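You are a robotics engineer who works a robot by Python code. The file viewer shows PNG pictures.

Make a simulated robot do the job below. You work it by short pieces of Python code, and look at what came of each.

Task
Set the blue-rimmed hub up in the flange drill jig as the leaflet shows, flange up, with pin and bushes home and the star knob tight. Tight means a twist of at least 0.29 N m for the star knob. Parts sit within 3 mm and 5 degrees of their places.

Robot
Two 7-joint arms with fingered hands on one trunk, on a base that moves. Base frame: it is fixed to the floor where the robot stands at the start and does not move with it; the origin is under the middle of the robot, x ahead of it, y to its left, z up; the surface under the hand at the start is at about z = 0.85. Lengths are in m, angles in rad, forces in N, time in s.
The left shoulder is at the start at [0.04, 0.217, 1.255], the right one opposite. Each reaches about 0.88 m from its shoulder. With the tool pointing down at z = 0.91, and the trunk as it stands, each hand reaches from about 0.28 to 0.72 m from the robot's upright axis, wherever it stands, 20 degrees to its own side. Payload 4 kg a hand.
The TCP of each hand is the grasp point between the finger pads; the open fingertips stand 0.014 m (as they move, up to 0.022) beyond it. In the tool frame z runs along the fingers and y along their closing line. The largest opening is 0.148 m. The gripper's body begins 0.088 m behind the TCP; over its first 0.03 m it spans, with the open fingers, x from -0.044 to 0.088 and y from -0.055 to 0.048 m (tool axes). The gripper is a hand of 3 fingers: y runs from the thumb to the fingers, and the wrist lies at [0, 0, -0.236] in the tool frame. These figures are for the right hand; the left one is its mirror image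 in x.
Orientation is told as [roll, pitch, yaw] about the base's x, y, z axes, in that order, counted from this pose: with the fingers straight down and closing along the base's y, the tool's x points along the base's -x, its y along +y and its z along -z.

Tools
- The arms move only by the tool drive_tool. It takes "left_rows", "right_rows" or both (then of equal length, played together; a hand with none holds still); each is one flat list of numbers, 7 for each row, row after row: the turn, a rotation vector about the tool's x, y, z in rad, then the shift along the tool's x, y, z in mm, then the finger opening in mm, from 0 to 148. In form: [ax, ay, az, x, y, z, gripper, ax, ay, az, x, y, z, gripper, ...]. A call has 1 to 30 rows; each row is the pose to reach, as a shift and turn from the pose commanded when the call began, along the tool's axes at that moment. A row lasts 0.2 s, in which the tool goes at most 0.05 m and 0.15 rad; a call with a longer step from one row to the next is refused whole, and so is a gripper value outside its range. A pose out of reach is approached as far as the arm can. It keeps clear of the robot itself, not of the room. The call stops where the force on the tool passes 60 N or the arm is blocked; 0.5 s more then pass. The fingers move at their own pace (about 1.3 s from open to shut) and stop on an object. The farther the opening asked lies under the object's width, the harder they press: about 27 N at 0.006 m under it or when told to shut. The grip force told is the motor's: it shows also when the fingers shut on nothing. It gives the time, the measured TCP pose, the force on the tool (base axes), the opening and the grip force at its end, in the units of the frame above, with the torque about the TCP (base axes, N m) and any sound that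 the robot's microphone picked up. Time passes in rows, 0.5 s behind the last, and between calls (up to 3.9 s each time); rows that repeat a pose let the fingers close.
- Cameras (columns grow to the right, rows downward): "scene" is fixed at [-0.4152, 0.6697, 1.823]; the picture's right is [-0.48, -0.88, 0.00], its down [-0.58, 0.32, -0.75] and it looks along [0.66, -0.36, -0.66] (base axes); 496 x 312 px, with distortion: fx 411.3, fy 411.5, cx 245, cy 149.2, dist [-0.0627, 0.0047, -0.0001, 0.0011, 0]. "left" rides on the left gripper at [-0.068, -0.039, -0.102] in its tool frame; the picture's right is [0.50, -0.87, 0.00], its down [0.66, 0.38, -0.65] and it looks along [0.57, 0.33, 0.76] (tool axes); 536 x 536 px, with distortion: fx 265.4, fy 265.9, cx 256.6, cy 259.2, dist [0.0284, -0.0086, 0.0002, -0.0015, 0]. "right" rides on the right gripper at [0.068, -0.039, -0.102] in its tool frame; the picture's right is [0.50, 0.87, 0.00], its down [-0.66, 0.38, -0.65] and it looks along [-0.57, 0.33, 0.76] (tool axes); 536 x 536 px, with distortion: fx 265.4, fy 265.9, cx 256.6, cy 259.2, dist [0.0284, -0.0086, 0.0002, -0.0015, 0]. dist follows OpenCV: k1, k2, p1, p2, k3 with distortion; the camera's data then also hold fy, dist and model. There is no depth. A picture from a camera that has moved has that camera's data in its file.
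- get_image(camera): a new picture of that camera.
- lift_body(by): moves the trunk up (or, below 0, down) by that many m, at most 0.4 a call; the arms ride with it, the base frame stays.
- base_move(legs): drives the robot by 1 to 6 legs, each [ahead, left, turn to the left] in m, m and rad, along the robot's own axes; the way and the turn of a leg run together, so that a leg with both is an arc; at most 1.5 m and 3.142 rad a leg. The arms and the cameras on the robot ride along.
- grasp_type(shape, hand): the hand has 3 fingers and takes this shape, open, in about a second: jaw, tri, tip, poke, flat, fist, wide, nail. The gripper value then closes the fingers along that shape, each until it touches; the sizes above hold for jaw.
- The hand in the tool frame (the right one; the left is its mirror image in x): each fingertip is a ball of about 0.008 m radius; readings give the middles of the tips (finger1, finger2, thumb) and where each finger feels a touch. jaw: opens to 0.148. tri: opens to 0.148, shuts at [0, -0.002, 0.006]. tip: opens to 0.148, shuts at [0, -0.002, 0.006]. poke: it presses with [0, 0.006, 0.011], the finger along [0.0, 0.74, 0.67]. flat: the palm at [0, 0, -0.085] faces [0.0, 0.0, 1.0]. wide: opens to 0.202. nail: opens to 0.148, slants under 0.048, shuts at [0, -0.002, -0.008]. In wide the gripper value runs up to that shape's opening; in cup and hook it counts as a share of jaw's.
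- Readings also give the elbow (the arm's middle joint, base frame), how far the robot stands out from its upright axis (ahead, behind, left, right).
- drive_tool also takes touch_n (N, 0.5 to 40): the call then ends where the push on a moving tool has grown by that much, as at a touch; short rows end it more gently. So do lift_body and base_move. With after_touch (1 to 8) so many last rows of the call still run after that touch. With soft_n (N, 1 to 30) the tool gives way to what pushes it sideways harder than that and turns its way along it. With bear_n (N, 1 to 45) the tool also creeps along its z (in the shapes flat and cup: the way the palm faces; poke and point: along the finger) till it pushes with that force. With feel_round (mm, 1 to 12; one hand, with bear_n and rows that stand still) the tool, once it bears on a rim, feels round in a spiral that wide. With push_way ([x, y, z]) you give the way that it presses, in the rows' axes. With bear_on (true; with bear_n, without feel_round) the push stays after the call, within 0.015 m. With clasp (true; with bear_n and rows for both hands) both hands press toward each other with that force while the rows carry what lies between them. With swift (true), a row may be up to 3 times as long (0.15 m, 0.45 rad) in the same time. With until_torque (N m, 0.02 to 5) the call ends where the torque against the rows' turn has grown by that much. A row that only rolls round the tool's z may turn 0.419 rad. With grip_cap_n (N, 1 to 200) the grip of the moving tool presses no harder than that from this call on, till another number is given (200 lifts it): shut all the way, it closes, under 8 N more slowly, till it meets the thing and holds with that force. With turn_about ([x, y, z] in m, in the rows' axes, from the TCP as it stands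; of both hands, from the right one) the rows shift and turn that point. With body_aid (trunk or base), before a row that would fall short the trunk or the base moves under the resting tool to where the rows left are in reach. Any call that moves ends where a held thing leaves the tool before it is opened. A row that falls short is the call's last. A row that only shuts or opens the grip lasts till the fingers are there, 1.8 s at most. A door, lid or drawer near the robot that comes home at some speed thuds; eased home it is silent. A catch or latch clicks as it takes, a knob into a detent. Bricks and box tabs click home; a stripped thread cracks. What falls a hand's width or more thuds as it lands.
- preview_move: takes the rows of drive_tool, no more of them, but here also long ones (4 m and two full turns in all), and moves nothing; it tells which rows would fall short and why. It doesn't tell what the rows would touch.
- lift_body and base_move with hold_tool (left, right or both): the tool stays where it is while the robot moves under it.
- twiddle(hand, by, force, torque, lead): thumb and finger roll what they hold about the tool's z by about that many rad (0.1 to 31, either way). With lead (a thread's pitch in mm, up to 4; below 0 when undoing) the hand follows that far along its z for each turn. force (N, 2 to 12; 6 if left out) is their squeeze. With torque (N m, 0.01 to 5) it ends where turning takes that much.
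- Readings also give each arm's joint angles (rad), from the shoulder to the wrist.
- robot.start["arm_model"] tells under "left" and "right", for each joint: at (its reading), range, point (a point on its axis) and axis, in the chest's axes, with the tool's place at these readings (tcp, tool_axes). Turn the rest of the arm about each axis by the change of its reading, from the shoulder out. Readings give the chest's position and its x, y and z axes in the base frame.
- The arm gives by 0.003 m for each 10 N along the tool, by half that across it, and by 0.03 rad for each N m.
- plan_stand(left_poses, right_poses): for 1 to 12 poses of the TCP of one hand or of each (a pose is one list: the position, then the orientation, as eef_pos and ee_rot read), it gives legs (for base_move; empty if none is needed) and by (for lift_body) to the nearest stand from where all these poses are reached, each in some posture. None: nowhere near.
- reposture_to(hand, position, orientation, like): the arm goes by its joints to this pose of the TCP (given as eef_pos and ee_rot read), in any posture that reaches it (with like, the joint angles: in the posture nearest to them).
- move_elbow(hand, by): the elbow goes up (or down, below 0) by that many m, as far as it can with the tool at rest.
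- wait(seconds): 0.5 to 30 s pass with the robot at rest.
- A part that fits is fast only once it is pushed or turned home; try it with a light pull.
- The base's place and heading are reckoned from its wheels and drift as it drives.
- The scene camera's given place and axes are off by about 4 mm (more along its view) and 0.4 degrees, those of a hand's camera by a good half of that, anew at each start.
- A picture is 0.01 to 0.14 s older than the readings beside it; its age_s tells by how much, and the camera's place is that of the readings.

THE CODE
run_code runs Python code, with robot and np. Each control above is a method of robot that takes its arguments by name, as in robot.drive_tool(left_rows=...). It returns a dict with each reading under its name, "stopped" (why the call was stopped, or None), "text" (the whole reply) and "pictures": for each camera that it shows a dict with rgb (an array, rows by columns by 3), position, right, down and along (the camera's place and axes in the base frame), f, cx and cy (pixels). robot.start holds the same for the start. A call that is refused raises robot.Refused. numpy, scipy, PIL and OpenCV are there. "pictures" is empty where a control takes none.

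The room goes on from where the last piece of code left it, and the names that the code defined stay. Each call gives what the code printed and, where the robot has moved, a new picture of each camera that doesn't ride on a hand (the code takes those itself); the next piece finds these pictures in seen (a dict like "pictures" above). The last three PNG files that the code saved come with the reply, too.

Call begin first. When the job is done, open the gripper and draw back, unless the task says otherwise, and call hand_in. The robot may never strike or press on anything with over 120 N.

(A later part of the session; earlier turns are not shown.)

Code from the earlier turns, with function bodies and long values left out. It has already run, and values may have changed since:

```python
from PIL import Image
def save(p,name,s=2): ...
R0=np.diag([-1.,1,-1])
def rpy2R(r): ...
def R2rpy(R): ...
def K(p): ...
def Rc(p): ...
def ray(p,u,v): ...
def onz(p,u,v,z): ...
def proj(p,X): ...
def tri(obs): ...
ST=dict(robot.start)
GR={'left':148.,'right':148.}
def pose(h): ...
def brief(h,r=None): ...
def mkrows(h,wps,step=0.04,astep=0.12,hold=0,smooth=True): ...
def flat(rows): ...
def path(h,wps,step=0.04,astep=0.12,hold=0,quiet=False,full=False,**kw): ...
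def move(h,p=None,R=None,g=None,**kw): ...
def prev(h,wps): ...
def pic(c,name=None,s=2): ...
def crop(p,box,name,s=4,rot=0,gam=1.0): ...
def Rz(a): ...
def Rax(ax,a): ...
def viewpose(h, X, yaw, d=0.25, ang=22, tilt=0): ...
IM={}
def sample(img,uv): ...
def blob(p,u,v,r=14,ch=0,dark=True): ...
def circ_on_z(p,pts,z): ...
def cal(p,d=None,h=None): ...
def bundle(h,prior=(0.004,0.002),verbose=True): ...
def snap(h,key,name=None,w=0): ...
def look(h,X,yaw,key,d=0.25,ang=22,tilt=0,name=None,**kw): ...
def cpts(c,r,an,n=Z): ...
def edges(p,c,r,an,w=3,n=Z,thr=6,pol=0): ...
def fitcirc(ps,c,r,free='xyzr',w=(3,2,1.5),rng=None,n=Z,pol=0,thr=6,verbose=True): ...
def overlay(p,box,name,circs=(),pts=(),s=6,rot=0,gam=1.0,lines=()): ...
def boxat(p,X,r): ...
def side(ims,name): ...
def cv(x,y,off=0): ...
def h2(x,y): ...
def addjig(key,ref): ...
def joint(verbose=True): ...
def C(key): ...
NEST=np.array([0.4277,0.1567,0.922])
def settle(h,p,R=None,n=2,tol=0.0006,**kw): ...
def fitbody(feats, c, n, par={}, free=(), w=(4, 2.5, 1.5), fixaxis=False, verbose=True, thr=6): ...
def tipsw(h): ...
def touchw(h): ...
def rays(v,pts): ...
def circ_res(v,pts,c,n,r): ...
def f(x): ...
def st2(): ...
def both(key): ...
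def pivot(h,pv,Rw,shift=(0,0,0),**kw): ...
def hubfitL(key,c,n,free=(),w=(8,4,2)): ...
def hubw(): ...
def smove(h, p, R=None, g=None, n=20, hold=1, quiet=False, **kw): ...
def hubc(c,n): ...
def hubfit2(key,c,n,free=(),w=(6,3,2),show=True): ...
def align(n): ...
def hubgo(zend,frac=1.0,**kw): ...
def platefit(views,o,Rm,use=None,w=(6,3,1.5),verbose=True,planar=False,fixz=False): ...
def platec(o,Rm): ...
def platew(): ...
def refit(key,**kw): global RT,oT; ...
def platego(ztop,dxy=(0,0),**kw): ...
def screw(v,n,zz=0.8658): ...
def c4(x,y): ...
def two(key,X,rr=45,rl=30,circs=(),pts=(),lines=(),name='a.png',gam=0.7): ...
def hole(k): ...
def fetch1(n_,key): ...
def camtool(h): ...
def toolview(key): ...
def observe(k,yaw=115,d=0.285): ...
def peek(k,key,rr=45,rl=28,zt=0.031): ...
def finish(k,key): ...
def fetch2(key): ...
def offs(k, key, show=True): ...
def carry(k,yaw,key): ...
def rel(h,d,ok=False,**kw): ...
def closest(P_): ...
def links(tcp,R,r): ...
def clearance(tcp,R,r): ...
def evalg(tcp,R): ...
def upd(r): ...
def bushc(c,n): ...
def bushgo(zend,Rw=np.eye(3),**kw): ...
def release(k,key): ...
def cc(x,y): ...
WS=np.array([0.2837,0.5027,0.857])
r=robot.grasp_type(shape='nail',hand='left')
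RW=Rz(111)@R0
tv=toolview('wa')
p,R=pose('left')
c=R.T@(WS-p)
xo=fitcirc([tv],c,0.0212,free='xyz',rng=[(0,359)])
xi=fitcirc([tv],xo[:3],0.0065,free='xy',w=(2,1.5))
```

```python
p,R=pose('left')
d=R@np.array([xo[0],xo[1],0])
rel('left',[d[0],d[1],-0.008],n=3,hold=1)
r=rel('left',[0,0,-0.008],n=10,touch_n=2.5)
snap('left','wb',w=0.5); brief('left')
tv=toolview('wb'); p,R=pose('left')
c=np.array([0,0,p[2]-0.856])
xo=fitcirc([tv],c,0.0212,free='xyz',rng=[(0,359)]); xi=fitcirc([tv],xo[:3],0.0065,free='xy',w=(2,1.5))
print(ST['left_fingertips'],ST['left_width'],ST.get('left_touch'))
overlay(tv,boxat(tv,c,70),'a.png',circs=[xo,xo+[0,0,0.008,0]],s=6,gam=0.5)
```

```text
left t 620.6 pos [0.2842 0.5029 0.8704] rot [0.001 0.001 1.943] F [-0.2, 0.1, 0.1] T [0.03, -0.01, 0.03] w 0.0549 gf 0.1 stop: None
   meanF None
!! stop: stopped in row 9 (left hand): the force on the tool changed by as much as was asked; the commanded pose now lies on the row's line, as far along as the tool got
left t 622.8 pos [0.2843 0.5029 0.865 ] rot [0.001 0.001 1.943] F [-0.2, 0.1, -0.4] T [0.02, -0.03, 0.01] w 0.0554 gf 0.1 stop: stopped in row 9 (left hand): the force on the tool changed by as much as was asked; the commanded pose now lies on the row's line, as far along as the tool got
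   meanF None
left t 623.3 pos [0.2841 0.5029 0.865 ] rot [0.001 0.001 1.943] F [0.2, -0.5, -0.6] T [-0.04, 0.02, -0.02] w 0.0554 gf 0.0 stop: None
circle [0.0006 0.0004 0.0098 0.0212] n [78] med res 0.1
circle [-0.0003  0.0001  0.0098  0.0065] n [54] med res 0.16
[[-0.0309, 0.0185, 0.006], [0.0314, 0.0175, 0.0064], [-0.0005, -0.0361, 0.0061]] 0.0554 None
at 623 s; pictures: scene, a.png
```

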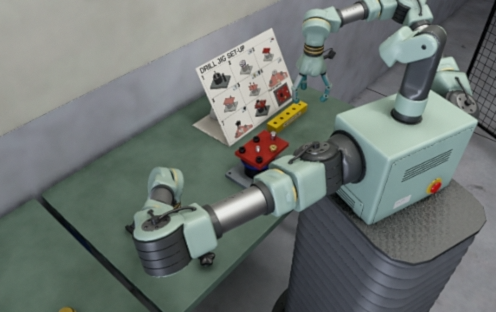

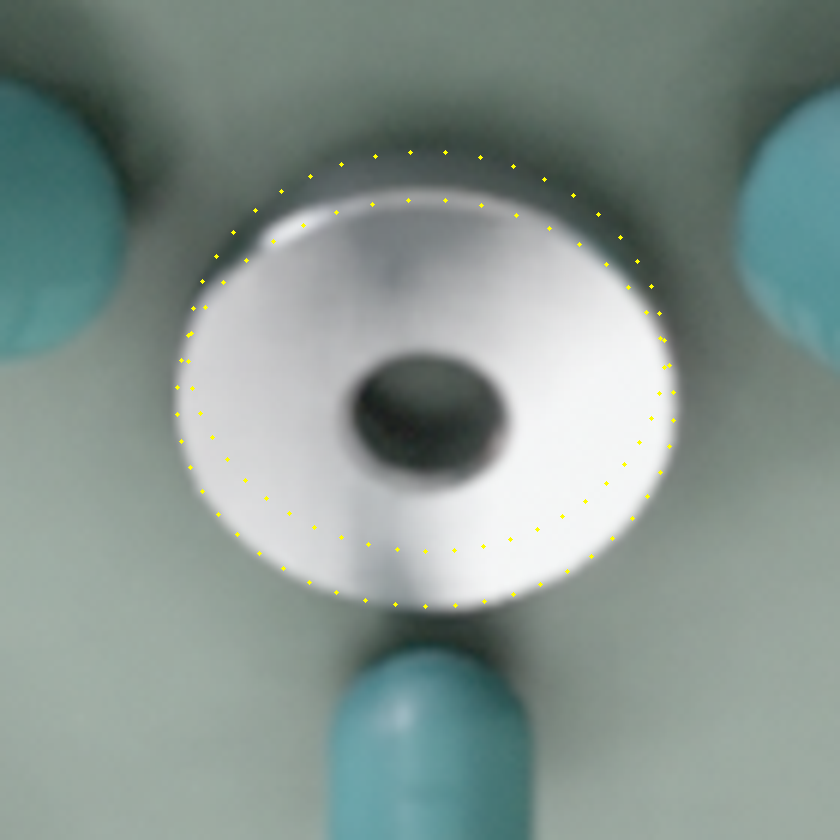

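```python
r=rel('left',[0,0,0],n=3,hold=3,g=48,bear_n=3,ok=True)
r=rel('left',[0,0,0],n=1,hold=6,g=0,bear_n=3,grip_cap_n=12,ok=True)
print(ST['left_fingertips'],ST['left_width'],ST.get('left_touch'))
snap('left','wc',w=0.5); brief('left')
r=rel('left',[0,0,0.005],n=3,hold=2,ok=True)
snap('left','wd',w=3); brief('left')
print(ST['left_fingertips'],ST['left_width'],ST.get('left_touch'))
ims=[]
for k in ['wc','wd']:
    tv=toolview(k); c=np.array([0,0,0.008])
    xo=fitcirc([tv],c,0.0212,free='xyz',rng=[(0,359)]); xi=fitcirc([tv],xo[:3],0.0065,free='xy',w=(2,1.5))
    ims.append(overlay(tv,boxat(tv,c,70),None,circs=[xo],s=5,gam=0.7))
side(ims,'a.png')
```

```text
left t 624.9 pos [0.2839 0.5027 0.8652] rot [0.001 0.    1.943] F [-0.5, 0.2, 1.4] T [0.04, 0.03, 0.02] w 0.0479 gf 0.1 stop: None
   meanF [-0.54, -0.19, 2.94]
left t 627.2 pos [0.2835 0.5028 0.865 ] rot [0.001 0.001 1.943] F [0.4, -0.2, 2.1] T [-0.03, 0.0, -0.04] w 0.0375 gf 5.2 stop: None
   meanF [-0.4, 0.07, 3.02]
[[-0.0222, 0.0123, 0.0064], [0.0238, 0.0136, 0.005], [0.0008, -0.0268, 0.0064]] 0.0375 [[-0.0172, 0.0106, 0.009], [0.0184, 0.0104, 0.0091], [0.0001, -0.0204, 0.0092]]
left t 627.8 pos [0.2835 0.5028 0.865 ] rot [0.001 0.001 1.943] F [0.2, -0.5, 1.2] T [-0.01, 0.0, 0.04] w 0.0373 gf 5.1 stop: None
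left t 629.3 pos [0.2839 0.5026 0.8702] rot [-0.001  0.001  1.943] F [-0.8, 0.5, 0.4] T [0.0, -0.03, -0.01] w 0.033 gf 10.9 stop: None
   meanF [-0.57, 0.25, 1.04]
left t 632.3 pos [0.284  0.5025 0.8702] rot [-0.001  0.001  1.943] F [0.4, -0.2, 1.2] T [0.01, -0.03, 0.01] w 0.033 gf 12.2 stop: None
[[-0.0178, 0.0099, 0.005], [0.0203, 0.0112, 0.0048], [-0.0003, -0.0209, 0.0044]] 0.033 [[-0.0176, 0.0098, 0.0134], [0.0186, 0.0085, 0.0132], [0.0008, -0.022, 0.0125]]
circle [ 0.0002 -0.0008  0.009   0.0212] n [60] med res 0.3
circle [-0.0001 -0.001   0.009   0.0065] n [54] med res 0.16
circle [-0.0005 -0.0002  0.0097  0.0212] n [23] med res 0.41
circle [-0.0007 -0.0001  0.0097  0.0065] n [21] med res 0.5
at 632 s; pictures: scene, a.png
```

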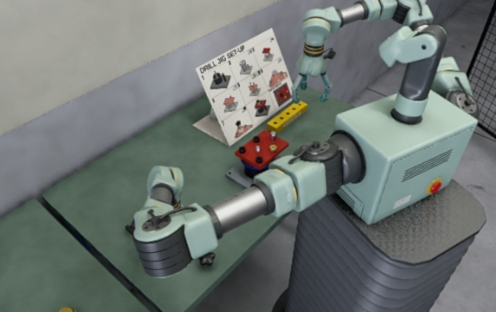

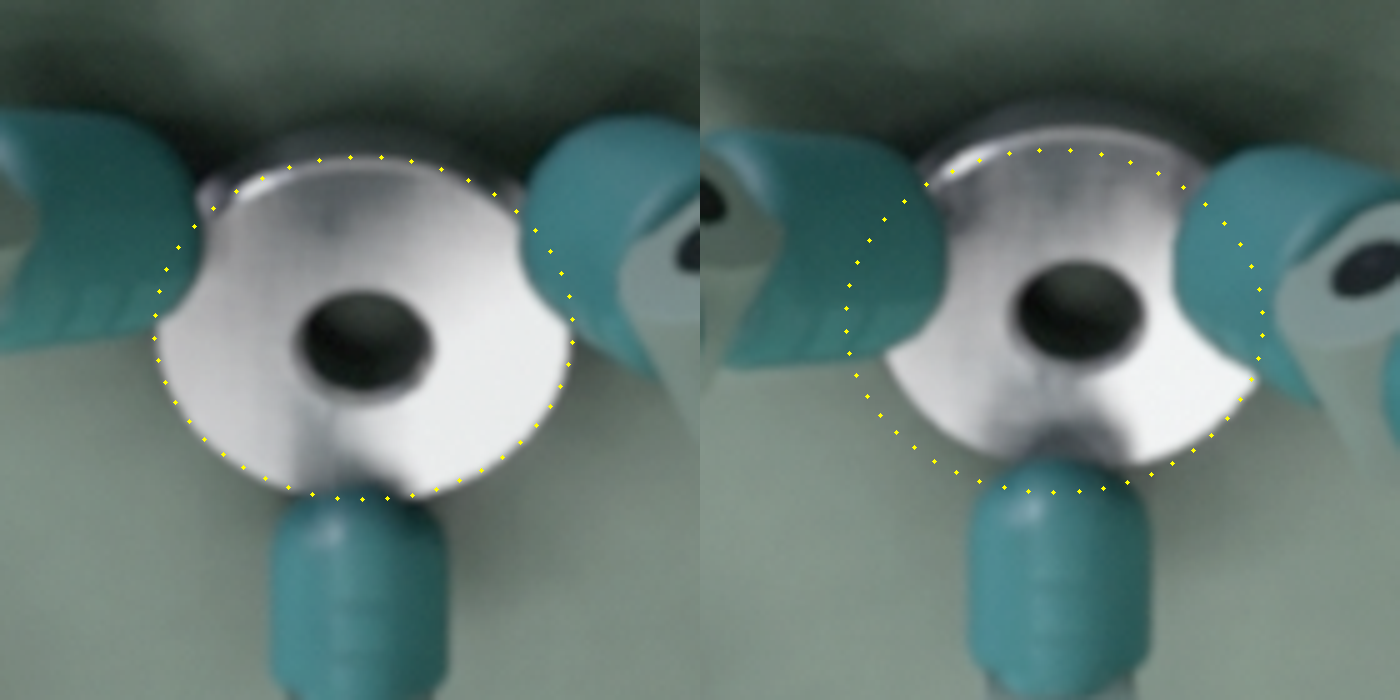

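```python
r=rel('left',[0,0,0.002],n=1,hold=2,g=50,ok=True)
print(ST['left_width'])
r=rel('left',[0,0,0.035],n=4,hold=1,g=56,ok=True)
upd(robot.grasp_type(shape='nail',hand='left')); GR['left']=148
rel('left',[0,0,0],n=1,hold=2,g=52,quiet=True)
print(ST['left_width'],ST['left_fingertips'])
smove('left',np.array([WS[0],WS[1],0.866]),RW,n=6)
snap('left','we',w=0.5); brief('left')
tv=toolview('we'); p,R=pose('left')
c=R.T@(WS-p); print('expected in tool',c)
xo=fitcirc([tv],c,0.0212,free='xyz',rng=[(0,359)]); xi=fitcirc([tv],xo[:3],0.0065,free='xy',w=(2,1.5))
print(ST['left_fingertips'],ST['left_width'])
overlay(tv,boxat(tv,c,110),'a.png',circs=[xo,xi],s=4)
```

```text
left t 633.2 pos [0.2846 0.5015 0.8723] rot [0.001 0.001 1.943] F [0.5, 0.1, 0.2] T [0.03, 0.0, -0.01] w 0.0485 gf 0.1 stop: None
   meanF [0.12, -0.1, -0.38]
0.0485
left t 634.5 pos [0.2837 0.5015 0.9067] rot [0.001 0.001 1.943] F [0.5, 0.1, 0.4] T [0.0, -0.01, -0.01] w 0.0544 gf 0.1 stop: None
   meanF None
0.052 [[-0.0287, 0.0162, -0.0056], [0.0289, 0.016, -0.0058], [0.0, -0.0344, -0.0059]]
left t 639.8 pos [0.2844 0.5032 0.8672] rot [0.002 0.    1.933] F [0.6, 0.2, -0.2] T [0.0, 0.01, 0.0] w 0.052 gf 0.1 stop: None
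left t 640.3 pos [0.2842 0.5031 0.8671] rot [0.002 0.    1.933] F [1.0, 0.2, 0.2] T [0.05, -0.05, 0.02] w 0.052 gf 0.1 stop: None
expected in tool [0.0002 0.0006 0.0101]
circle [ 0.0034 -0.0019  0.0106  0.0212] n [81] med res 0.14
circle [ 0.0025 -0.0022  0.0106  0.0065] n [43] med res 0.22
[[-0.0287, 0.0162, -0.0056], [0.0292, 0.0167, -0.0067], [0.0, -0.0344, -0.0059]] 0.052
at 640 s; pictures: scene, a.png
```

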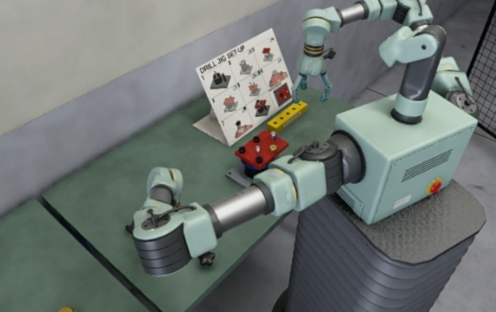

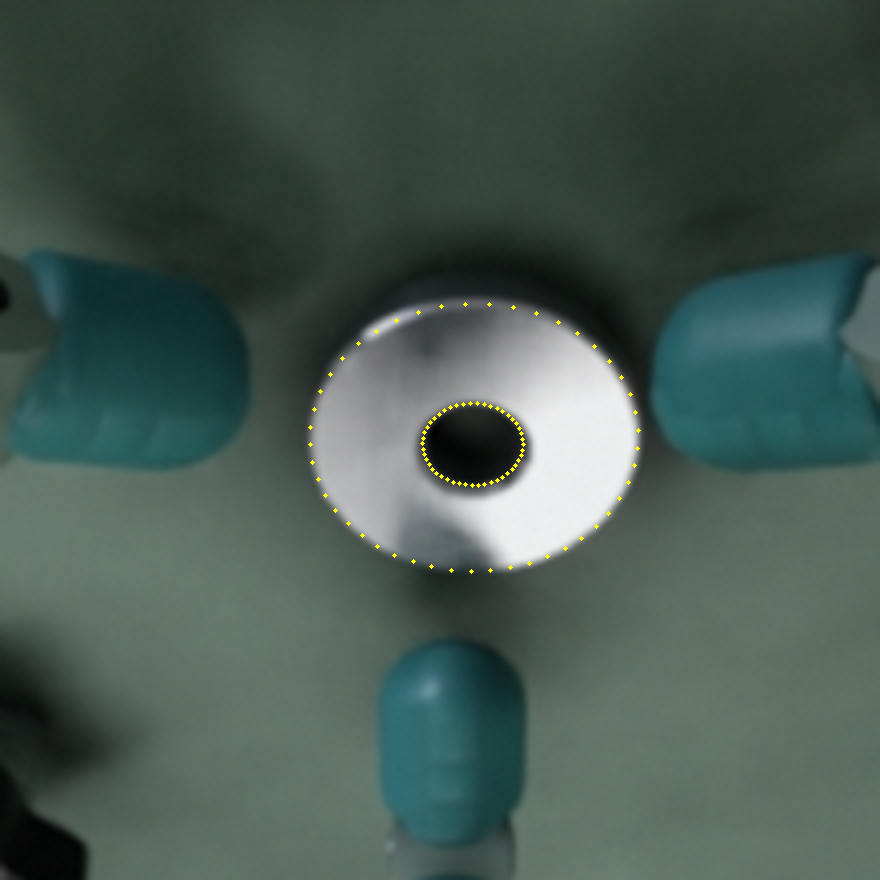

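```python
p,R=pose('left')
d=R@np.array([xo[0]-0.0004,xo[1],0]); WS=np.array([p[0]+d[0],p[1]+d[1],0.856]); print(WS)
rel('left',[d[0],d[1],-0.002],n=3,hold=1)
rel('left',[0,0,-0.007],n=4,hold=1)
r=rel('left',[0,0,0],n=1,hold=6,bear_n=3,ok=True)
print(ST['left_fingertips'],ST['left_width'],ST.get('left_touch'))
snap('left','wf')
r=rel('left',[0,0,0],n=1,hold=6,g=47,bear_n=3,ok=True)
print(ST['left_fingertips'],ST['left_width'],ST.get('left_touch'))
snap('left','wg')
ims=[]
for k in ['wf','wg']:
    tv=toolview(k); c=np.array([0,0,IM[k]['tp'][2]-0.856])
    xo=fitcirc([tv],c,0.0212,free='xyz',rng=[(0,359)]); xi=fitcirc([tv],xo[:3],0.0065,free='xy',w=(2,1.5))
    ims.append(overlay(tv,boxat(tv,c,70),None,circs=[xo],s=5,gam=0.7))
side(ims,'a.png')
```

```text
[0.287 0.501 0.856]
left t 641.2 pos [0.2869 0.5008 0.8636] rot [0.002 0.    1.933] F [-0.4, -0.2, -0.1] T [0.02, -0.03, -0.01] w 0.052 gf 0.1 stop: None
   meanF None
left t 642.4 pos [0.2867 0.5014 0.8572] rot [0.002 0.    1.933] F [0.4, 0.3, 0.4] T [0.01, 0.01, -0.03] w 0.052 gf 0.0 stop: None
   meanF None
left t 644.0 pos [0.2866 0.5012 0.8523] rot [0.    0.    1.933] F [0.9, 0.0, 2.5] T [0.05, -0.02, 0.02] w 0.0518 gf 0.0 stop: None
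   meanF [-0.04, 0.0, 0.22]
[[-0.0287, 0.0162, -0.0056], [0.0292, 0.0167, -0.0067], [0.0, -0.0344, -0.0059]] 0.0518 [[-0.0265, 0.0149, 0.0033], None, [-0.0004, -0.0293, 0.003]]
left t 646.3 pos [0.2874 0.5009 0.8514] rot [0.002 0.002 1.933] F [0.2, 0.3, 3.5] T [-0.01, 0.01, 0.02] w 0.0476 gf 0.0 stop: None
   meanF [-0.18, -0.03, 2.9]
[[-0.0272, 0.0167, -0.0077], [0.0272, 0.0159, -0.0079], [0.0006, -0.0325, -0.008]] 0.0476 [[-0.024, 0.0127, 0.0], [0.0227, 0.0129, 0.0002], None]
circle [ 0.0002 -0.0004 -0.0031  0.0212] n [77] med res 0.11
circle [-0.0007 -0.0009 -0.0031  0.0065] n [58] med res 0.13
circle [ 0.0008 -0.0009 -0.0055  0.0212] n [79] med res 0.13
circle [-0.0001 -0.0014 -0.0055  0.0065] n [57] med res 0.11
at 646 s; pictures: scene, a.png
```

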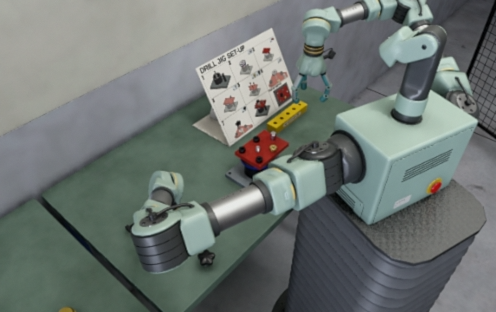

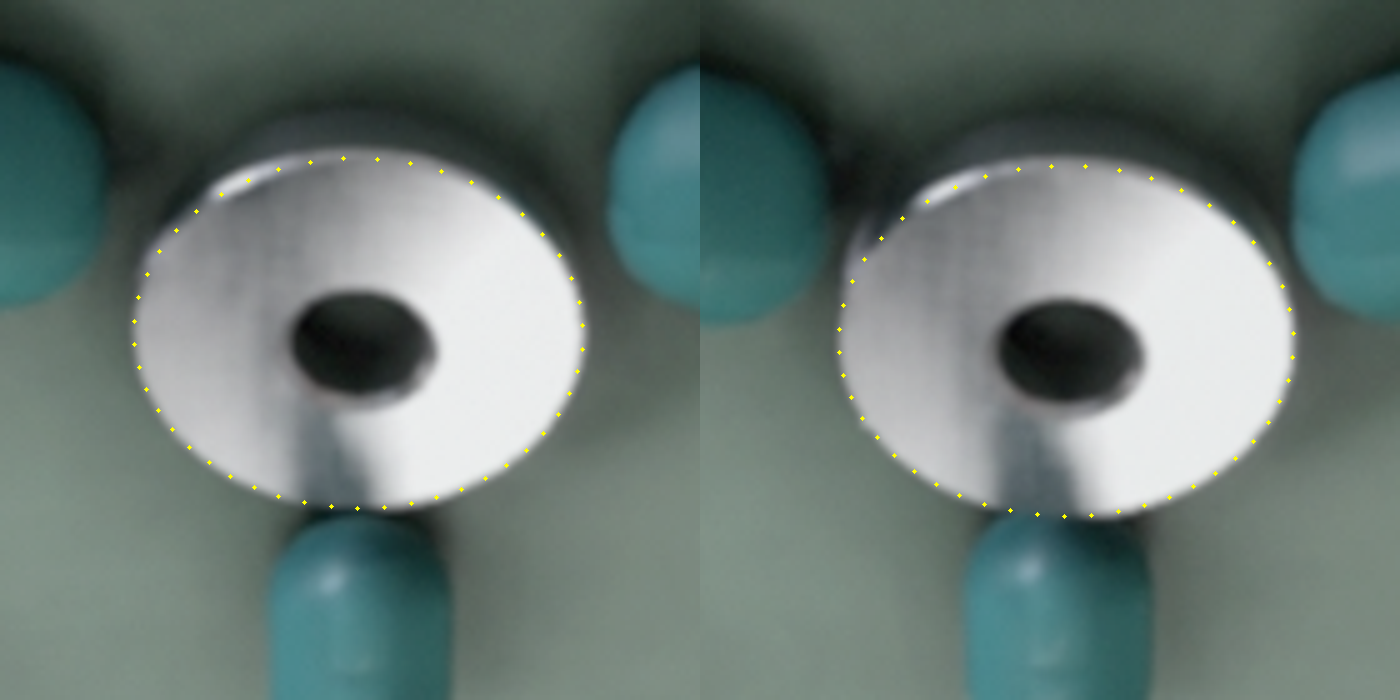

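```python
r=rel('left',[0,0,0],n=1,hold=8,g=0,bear_n=3,grip_cap_n=5,ok=True)
print(ST['left_fingertips'],ST['left_width'],ST.get('left_touch'))
snap('left','wh',w=1.0); brief('left')
r=rel('left',[0,0,0.006],n=2,hold=2,ok=True)
snap('left','wi',w=3); brief('left')
print(ST['left_fingertips'],ST['left_width'],ST.get('left_touch'))
ims=[]
for k in ['wh','wi']:
    tv=toolview(k); c=np.array([0,0,-0.0055])
    xo=fitcirc([tv],c,0.0212,free='xyz',rng=[(0,359)]); xi=fitcirc([tv],xo[:3],0.0065,free='xy',w=(2,1.5))
    ims.append(overlay(tv,boxat(tv,c,70),None,circs=[xo],s=5,gam=0.7))
side(ims,'a.png')
```

```text
left t 649.5 pos [0.2876 0.5013 0.8502] rot [0.    0.    1.933] F [-0.6, 1.4, 3.5] T [0.01, 0.0, 0.02] w 0.0388 gf 4.8 stop: None
   meanF [-0.52, 0.78, 3.46]
[[-0.0242, 0.0129, -0.0092], [0.0225, 0.0125, -0.0091], [-0.0003, -0.0268, -0.009]] 0.0388 [[-0.018, 0.0111, -0.0066], [0.0174, 0.0109, -0.0068], [-0.0004, -0.0218, -0.0069]]
left t 650.5 pos [0.2878 0.5013 0.8503] rot [0.    0.    1.933] F [-1.8, 0.1, 4.9] T [0.01, -0.02, 0.0] w 0.0388 gf 4.4 stop: None
left t 651.4 pos [0.2857 0.5016 0.8537] rot [0.002 0.    1.933] F [1.2, -0.6, -0.4] T [-0.01, 0.03, -0.02] w 0.0377 gf 5.0 stop: None
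   meanF [0.18, 0.08, -0.23]
left t 654.4 pos [0.286  0.5018 0.8536] rot [0.002 0.    1.933] F [-0.4, 0.0, -1.1] T [0.02, 0.0, -0.05] w 0.0379 gf 5.3 stop: None
[[-0.0222, 0.0135, -0.0093], [0.0225, 0.0138, -0.0081], [-0.0003, -0.0268, -0.009]] 0.0379 [[-0.0173, 0.0107, -0.0084], [0.0179, 0.011, -0.0069], [0.0002, -0.0214, -0.0077]]
circle [ 0.0014 -0.0003 -0.0064  0.0212] n [63] med res 0.09
circle [ 0.0005 -0.0009 -0.0064  0.0065] n [61] med res 0.09
circle [ 0.0016 -0.0002 -0.0052  0.0212] n [65] med res 0.11
circle [ 0.0009 -0.0006 -0.0052  0.0065] n [59] med res 0.18
at 654 s; pictures: scene, a.png
```

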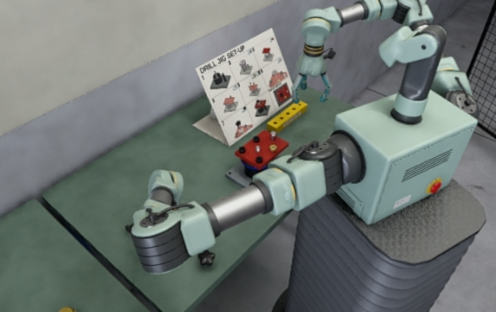

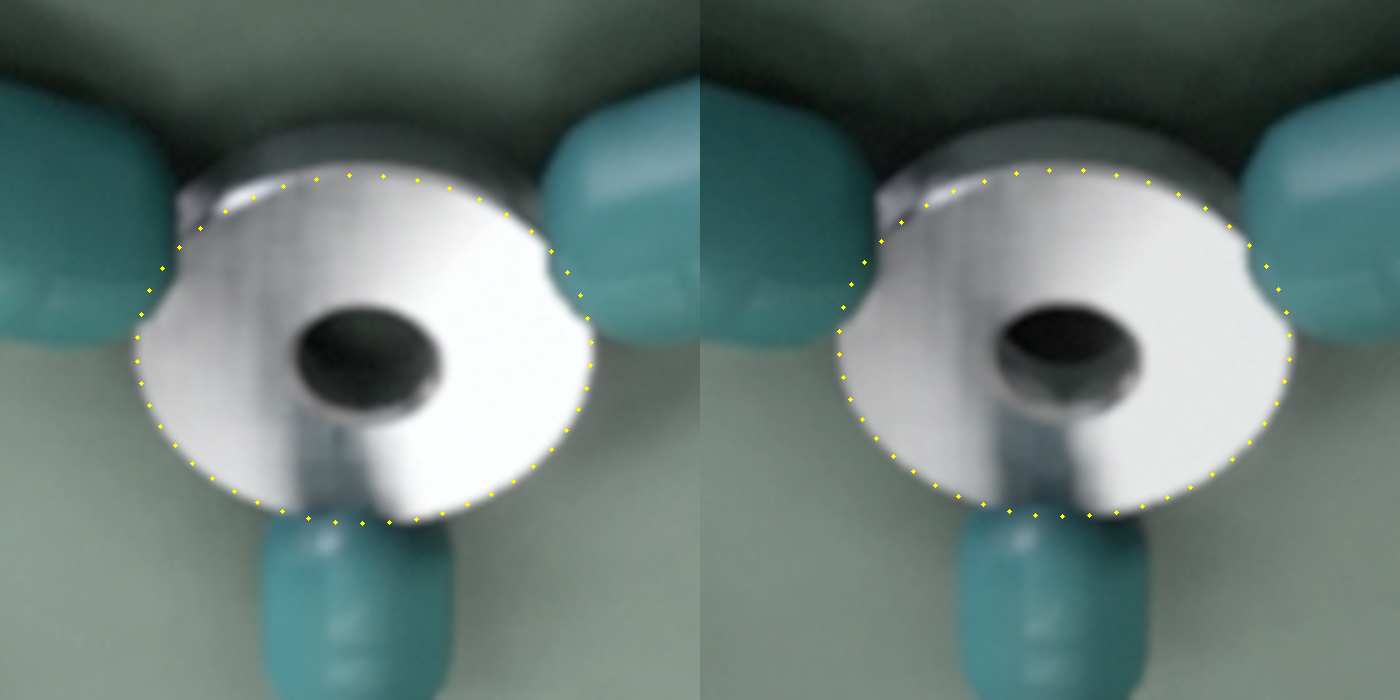

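```python
def wfit(k,c=np.array([0,0,-0.0055])):
    tv=toolview(k)
    xo=fitcirc([tv],c,0.0212,free='xyz',rng=[(0,359)],verbose=False); xi=fitcirc([tv],np.r_[xo[:2],-0.0052],0.0065,free='xy',w=(3,2,1.5),verbose=False)
    print(k,ST['time_s'],'outer',(xo*1000).round(2),'hole uv',proj(tv,xi[:3])[0].round(2),ST['left_width'],ST['left_gripper_force'])
    return tv,xo,xi
wfit('wi')
r=rel('left',[0,0,0.004],n=2,hold=1,ok=True)
snap('left','wj',w=8); wfit('wj')
for d in [[0.01,0,0],[-0.01,0,0]]: rel('left',d,n=1,hold=0,quiet=True)
snap('left','wk',w=10); tv,xo,xi=wfit('wk')
print(ST['left_fingertips'],ST['left_width'],ST.get('left_touch'))
overlay(tv,boxat(tv,xo[:3],70),'a.png',circs=[xo,xi],s=5,gam=0.7)
```

```text
wi 654.4 outer [ 1.59 -0.19 -5.22 21.2 ] hole uv [255.36 254.73] 0.0379 5.3
left t 655.2 pos [0.2871 0.5008 0.857 ] rot [0.002 0.    1.933] F [-0.4, -0.1, -0.8] T [0.04, 0.04, -0.04] w 0.0379 gf 5.3 stop: None
   meanF None
wj 663.2 outer [ 1.46 -0.49 -5.57 21.2 ] hole uv [255.33 254.27] 0.0382 4.7
wk 674.5 outer [ 1.84 -0.26 -5.02 21.2 ] hole uv [257.61 256.29] 0.0376 4.5
[[-0.0228, 0.0128, -0.0077], [0.0229, 0.0142, -0.0094], [-0.0002, -0.027, -0.0082]] 0.0376 [[-0.0183, 0.0099, -0.007], [0.018, 0.0106, -0.0074], [-0.0001, -0.0208, -0.0083]]
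at 675 s; pictures: scene, a.png
```

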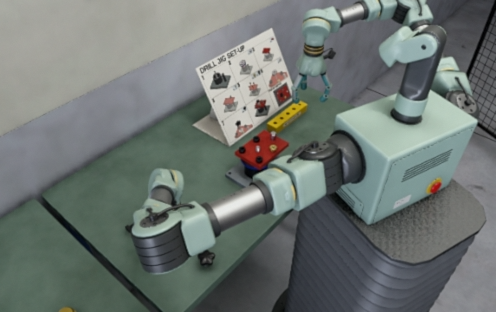

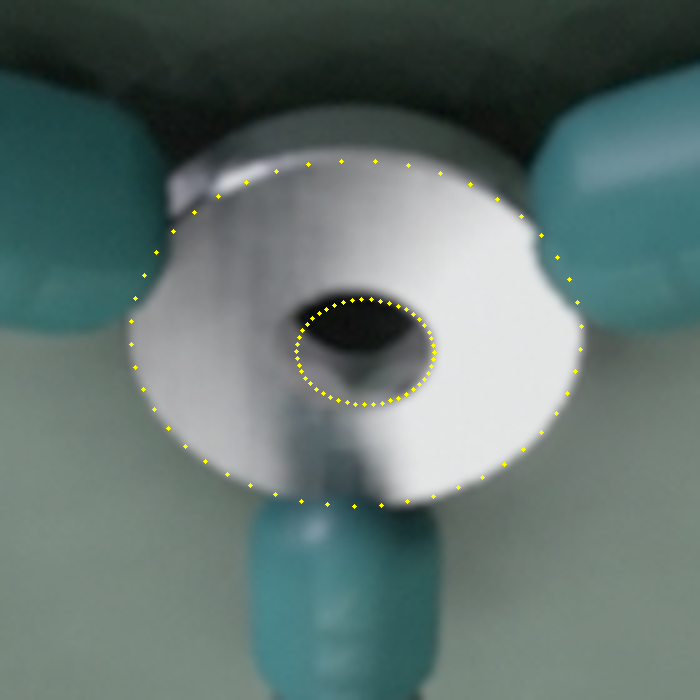

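```python
print(NEST)
p,R=pose('left')
smove('left',np.array([p[0],p[1],0.90]),RW,n=6,hold=0)
smove('left',np.array([0.32,0.36,1.0]),RW,n=14,hold=0)
assert not ST['stopped']
smove('left',np.array([NEST[0],NEST[1],1.015]),RW,n=14,hold=1)
snap('left','wl',w=0.5); tv,xo,xi=wfit('wl'); print(ST.get('left_touch'))
S0=np.array([NEST[0],NEST[1],0.9705])
print(viewpose('right',S0+[0,0,0.015],25,d=0.32,ang=33,tilt=27))
v=C('wl')
overlay(v,boxat(v,S0+[0,0,0.02],110),'a.png',circs=[np.r_[S0,0.006]],s=4,gam=0.7)
```

```text
[0.4277 0.1567 0.922 ]
left t 676.1 pos [0.287  0.5015 0.8987] rot [-0.001 -0.001  1.943] F [0.1, -0.2, -1.0] T [0.0, -0.02, 0.02] w 0.0376 gf 5.5 stop: None
left t 679.2 pos [0.3183 0.361  1.0011] rot [0.    0.001 1.936] F [0.7, -0.1, -0.7] T [0.02, 0.01, -0.01] w 0.0376 gf 4.0 stop: None
left t 682.6 pos [0.4278 0.1553 1.0154] rot [-0.001 -0.001  1.933] F [-0.2, -0.3, 0.2] T [-0.01, -0.01, -0.01] w 0.0376 gf 5.2 stop: None
wl 683.1 outer [ 1.72 -0.58 -4.81 21.2 ] hole uv [257.27 253.59] 0.0376 5.5
[[-0.0169, 0.0091, -0.0069], [0.0177, 0.0099, -0.0077], [0.0004, -0.0217, -0.0065]]
(array([0.3356, 0.0247, 1.0902]), array([[-0.8522, -0.4539,  0.2604],
       [-0.3453,  0.8617,  0.3719],
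       [-0.3932,  0.227 , -0.891 ]]))
at 683 s; pictures: scene, a.png
```

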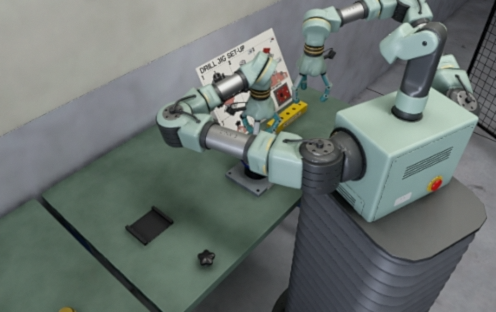

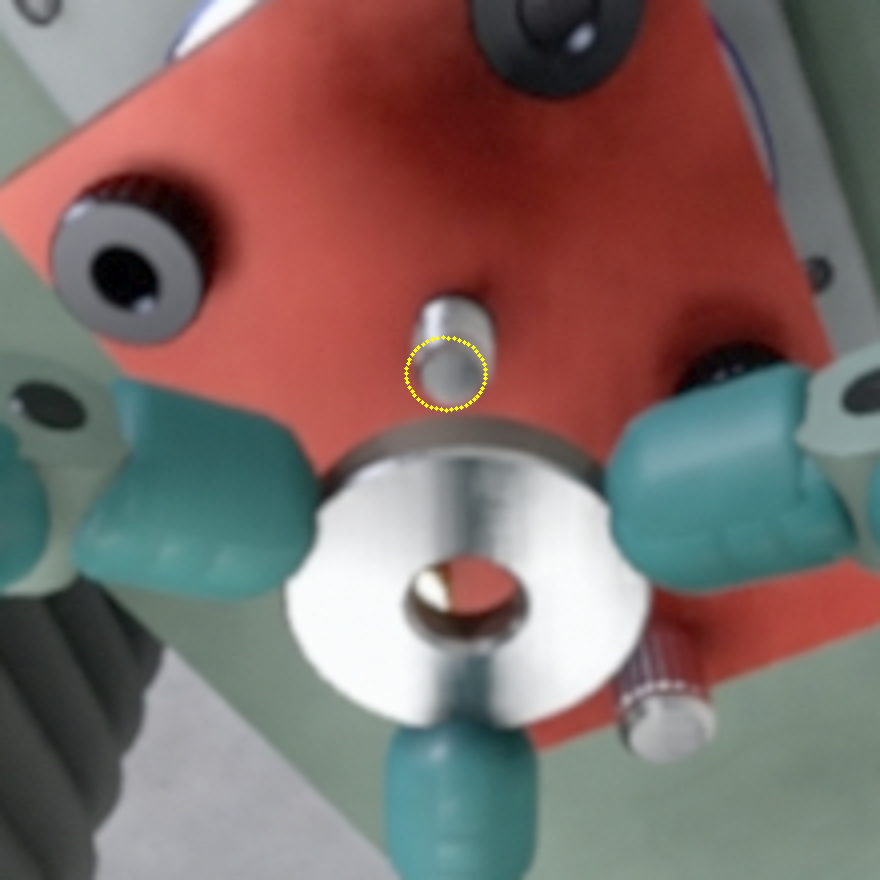

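```python
RW=Rz(141)@R0
smove('left',np.array([NEST[0],NEST[1],1.013]),RW,n=8,hold=1)
pv,Rv=viewpose('right',S0+[0,0,0.01],25,d=0.30,ang=33,tilt=27); print(pv)
prev('right',[(pv,Rv,80)])
```

```text
left t 685.0 pos [0.4282 0.1563 1.0123] rot [0.002 0.    2.461] F [0.2, 0.6, -1.5] T [0.02, 0.0, -0.02] w 0.0377 gf 5.3 stop: None
[0.3455 0.0389 1.0752]
every row is in reach
right fingertips at the last pose, as now bent (base frame): [[0.301, 0.048, 1.059], [0.371, 0.077, 1.092], [0.369, 0.0, 1.059]]
at 685 s; pictures: scene
```

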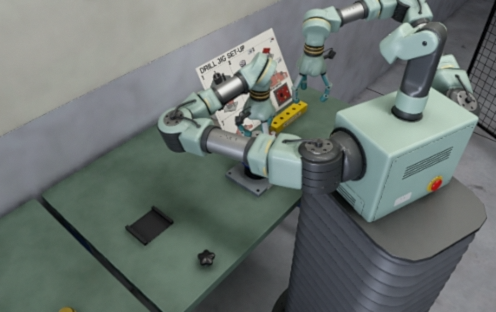

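```python
pv,Rv=viewpose('right',S0+[0,0,0.01],25,d=0.315,ang=33,tilt=27); print(pv)
move('right',pv,Rv,80,step=0.025,astep=0.08,hold=1)
snap('right','x1r',w=0.5); snap('left','x1l')
tv,xo,xi=wfit('x1l'); p,R=pose('left'); Wc=p+R@xo[:3]; print('washer',Wc)
two('x1',S0+[0,0,0.02],rr=45,rl=80,circs=[np.r_[S0,0.006],np.r_[Wc,0.0212]])
```

```text
[0.338  0.0283 1.0827]
right t 688.9 pos [0.3384 0.0285 1.0815] rot [ 0.253 -0.406  0.384] F [-0.2, 1.2, -0.4] T [-0.02, -0.02, -0.02] w 0.0791 gf 0.0 stop: None
x1l 689.4 outer [ 1.   -1.09 -5.31 21.2 ] hole uv [255.42 253.08] 0.0377 5.2
washer [0.4297 0.1566 1.0175]
at 689 s; pictures: scene, a.png
```

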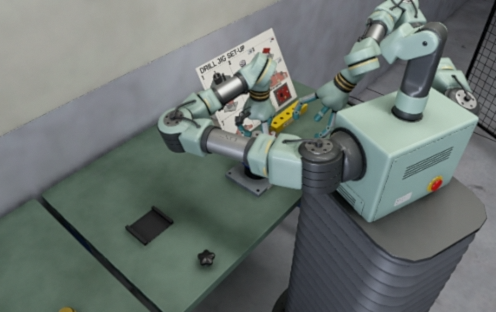

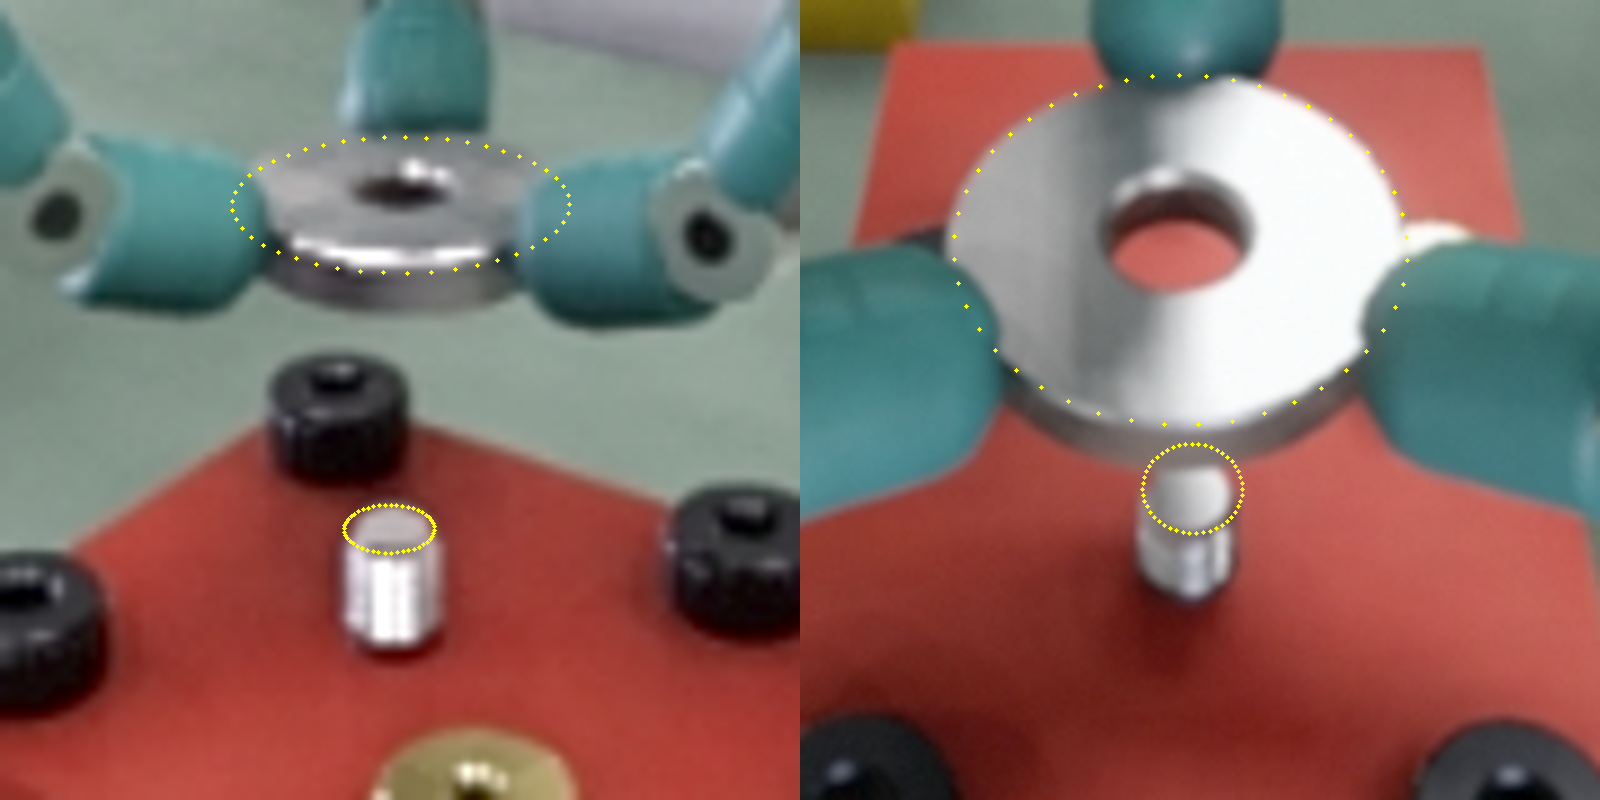

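```python
rel('left',[-0.0018,0.0001,-0.0355],n=8,hold=2)
snap('right','x2r',w=0.5); snap('left','x2l')
tv,xo,xi=wfit('x2l'); p,R=pose('left'); Wc=p+R@xo[:3]; print('washer',Wc)
two('x2',S0,rr=35,rl=70,circs=[np.r_[S0,0.006],np.r_[Wc,0.0212]],lines=[(S0-[0,0,0.02],S0+[0,0,0.03])])
```

```text
left t 691.4 pos [0.4266 0.1564 0.9774] rot [0.004 0.    2.461] F [-0.2, -0.2, -1.2] T [-0.03, 0.02, -0.01] w 0.0377 gf 4.9 stop: None
   meanF [0.13, -0.06, -0.69]
x2l 691.9 outer [ 0.11 -1.57 -6.2  21.2 ] hole uv [255.74 253.09] 0.0377 5.6
washer [0.4277 0.1576 0.9837]
at 692 s; pictures: scene, a.png
```

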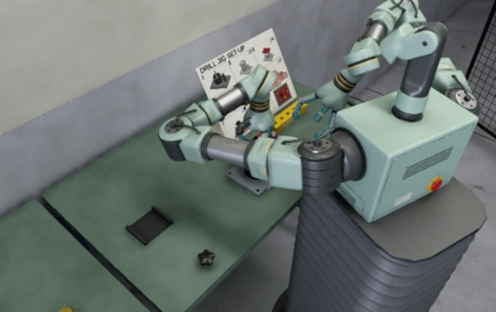

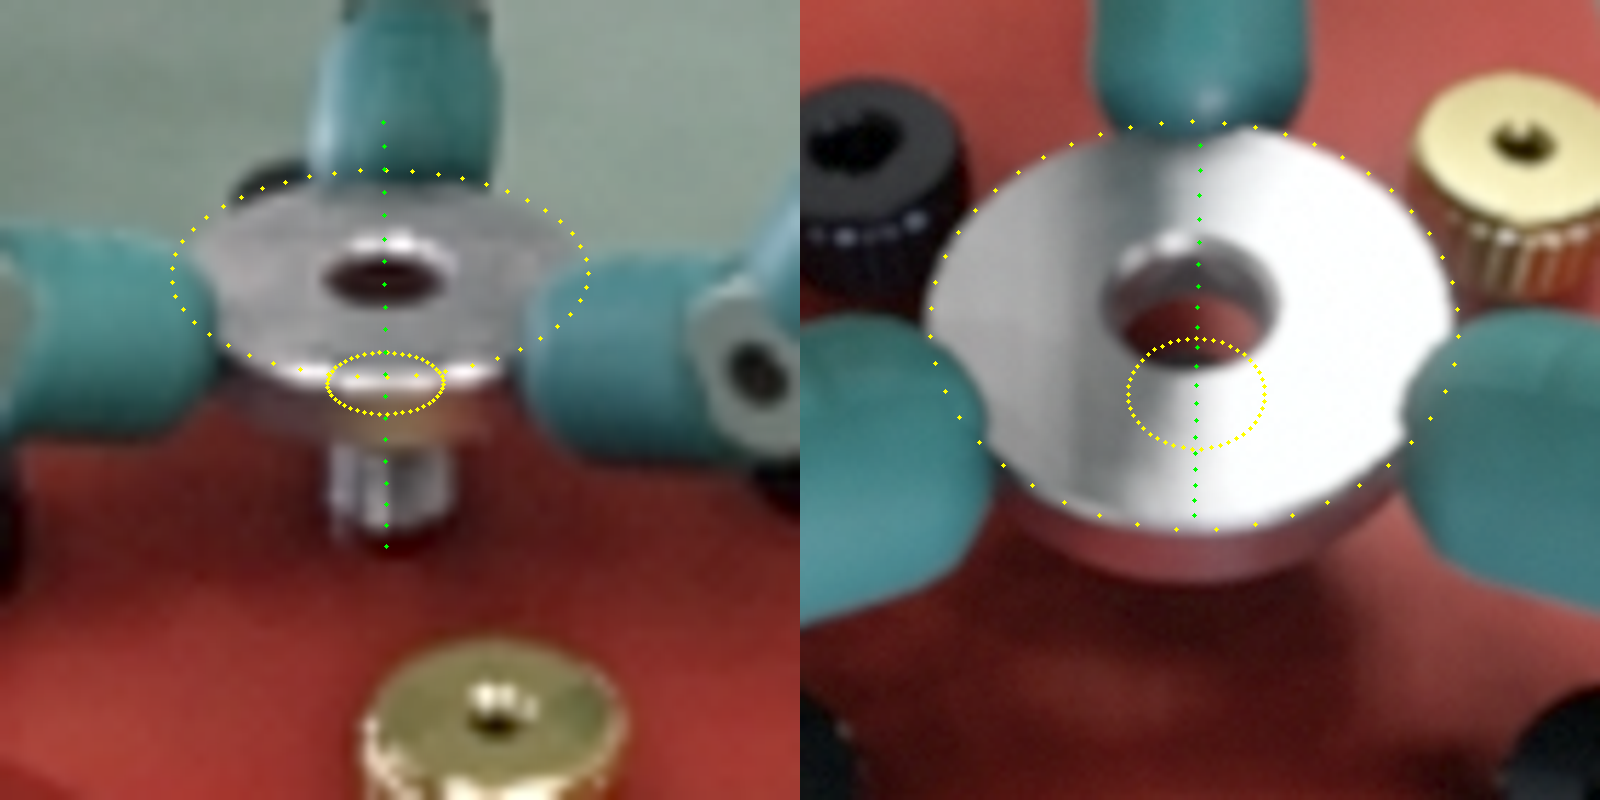

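```python
r=rel('left',[0.0002,-0.0004,-0.0135],n=14,hold=1,touch_n=2.5)
snap('right','x3r',w=0.5); snap('left','x3l'); brief('left')
print(ST['left_fingertips'],ST['left_width'],ST.get('left_touch'))
tv,xo,xi=wfit('x3l'); p,R=pose('left'); Wc=p+R@xo[:3]; print('washer',Wc)
two('x3',S0,rr=45,rl=90,circs=[])
```

```text
left t 695.1 pos [0.426  0.1552 0.9625] rot [ 0.004 -0.002  2.461] F [-0.3, 0.1, -0.2] T [-0.03, 0.02, 0.0] w 0.0373 gf 4.8 stop: None
   meanF None
left t 695.6 pos [0.4259 0.1552 0.9625] rot [ 0.004 -0.002  2.461] F [-0.7, -0.4, -1.2] T [-0.04, -0.01, 0.01] w 0.0376 gf 5.1 stop: None
[[-0.0237, 0.0121, -0.0085], [0.0231, 0.0132, -0.0084], [-0.0003, -0.0272, -0.0083]] 0.0376 [[-0.0179, 0.0103, -0.0058], [0.018, 0.0108, -0.0067], [-0.0005, -0.0214, -0.0074]]
x3l 695.6 outer [ 0.31 -1.29 -5.78 21.2 ] hole uv [255.97 253.17] 0.0376 5.1
washer [0.427  0.156  0.9683]
at 696 s; pictures: scene, a.png
```

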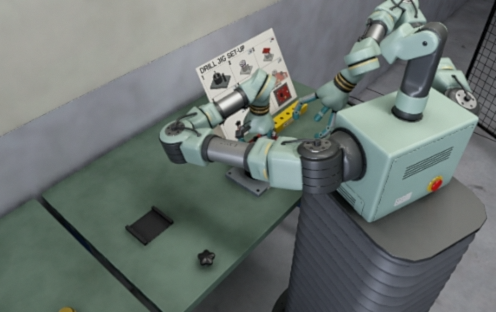

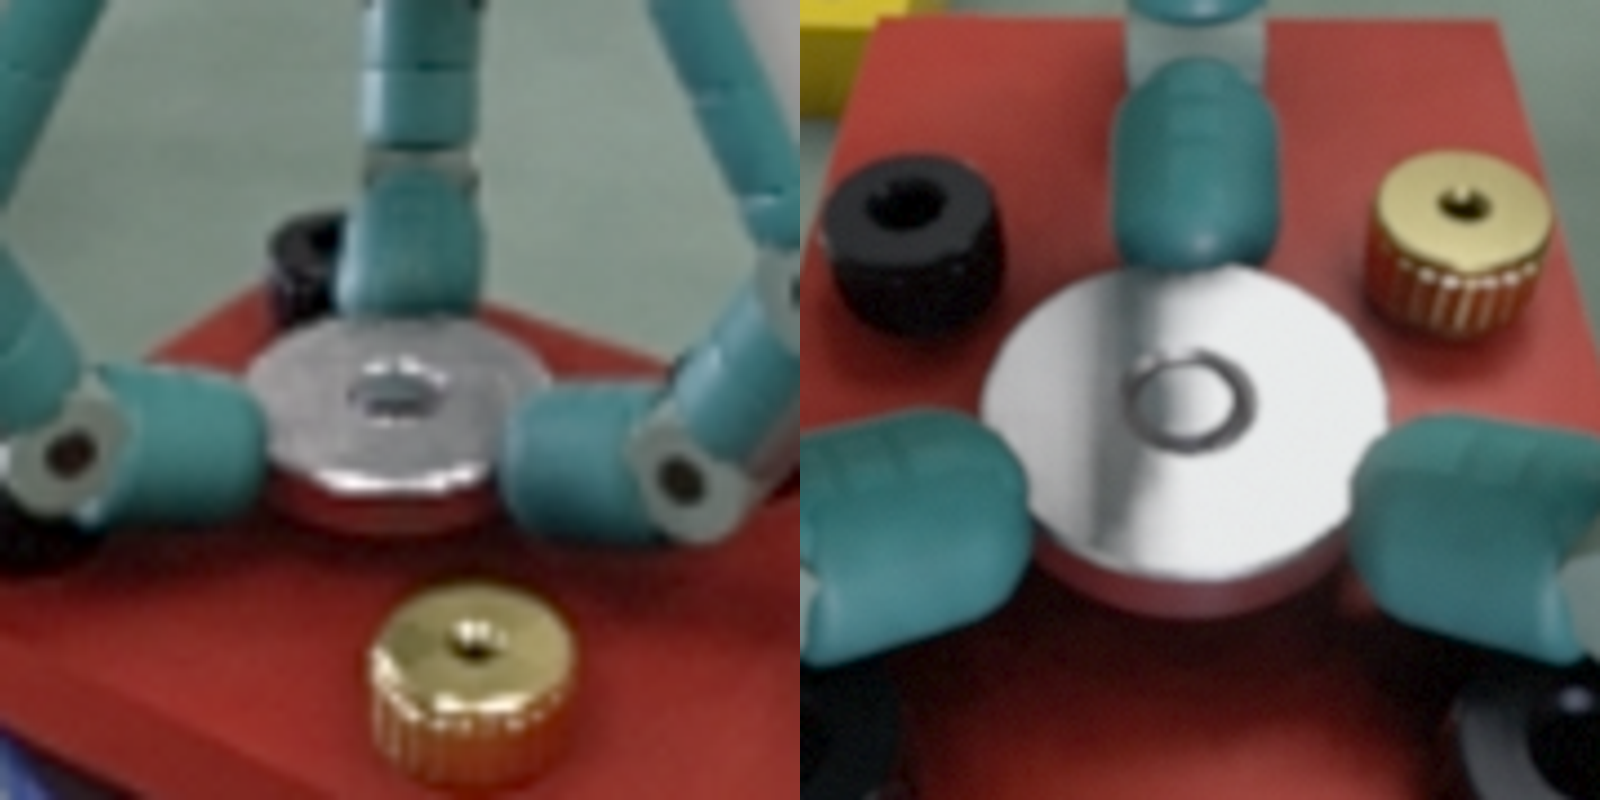

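```python
r=rel('left',[0,0,-0.008],n=12,hold=1,touch_n=2.0)
snap('right','x4r',w=0.5); snap('left','x4l'); brief('left')
print(ST['left_fingertips'],ST['left_width'],ST.get('left_touch'))
two('x4',S0,rr=55,rl=120,circs=[])
```

```text
!! stop: stopped in row 7 (left hand): the force on the tool changed by as much as was asked; the commanded pose now lies on the row's line, as far along as the tool got
left t 697.5 pos [0.4255 0.1561 0.9608] rot [ 0.002 -0.002  2.461] F [0.5, -0.1, -0.4] T [0.0, -0.03, 0.02] w 0.0371 gf 4.9 stop: stopped in row 7 (left hand): the force on the tool changed by as much as was asked; the commanded pose now lies on the row's line, as far along as the tool got
   meanF None
left t 698.0 pos [0.4253 0.1564 0.9609] rot [ 0.004 -0.002  2.461] F [-0.2, 0.2, -0.4] T [-0.02, 0.0, 0.01] w 0.0371 gf 4.8 stop: None
[[-0.0217, 0.0139, -0.0094], [0.0227, 0.0128, -0.0074], [-0.0003, -0.0272, -0.0083]] 0.0371 [[-0.0168, 0.0111, -0.0069], [0.0179, 0.0117, -0.0013], [-0.0005, -0.0238, -0.0057]]
at 698 s; pictures: scene, a.png
```

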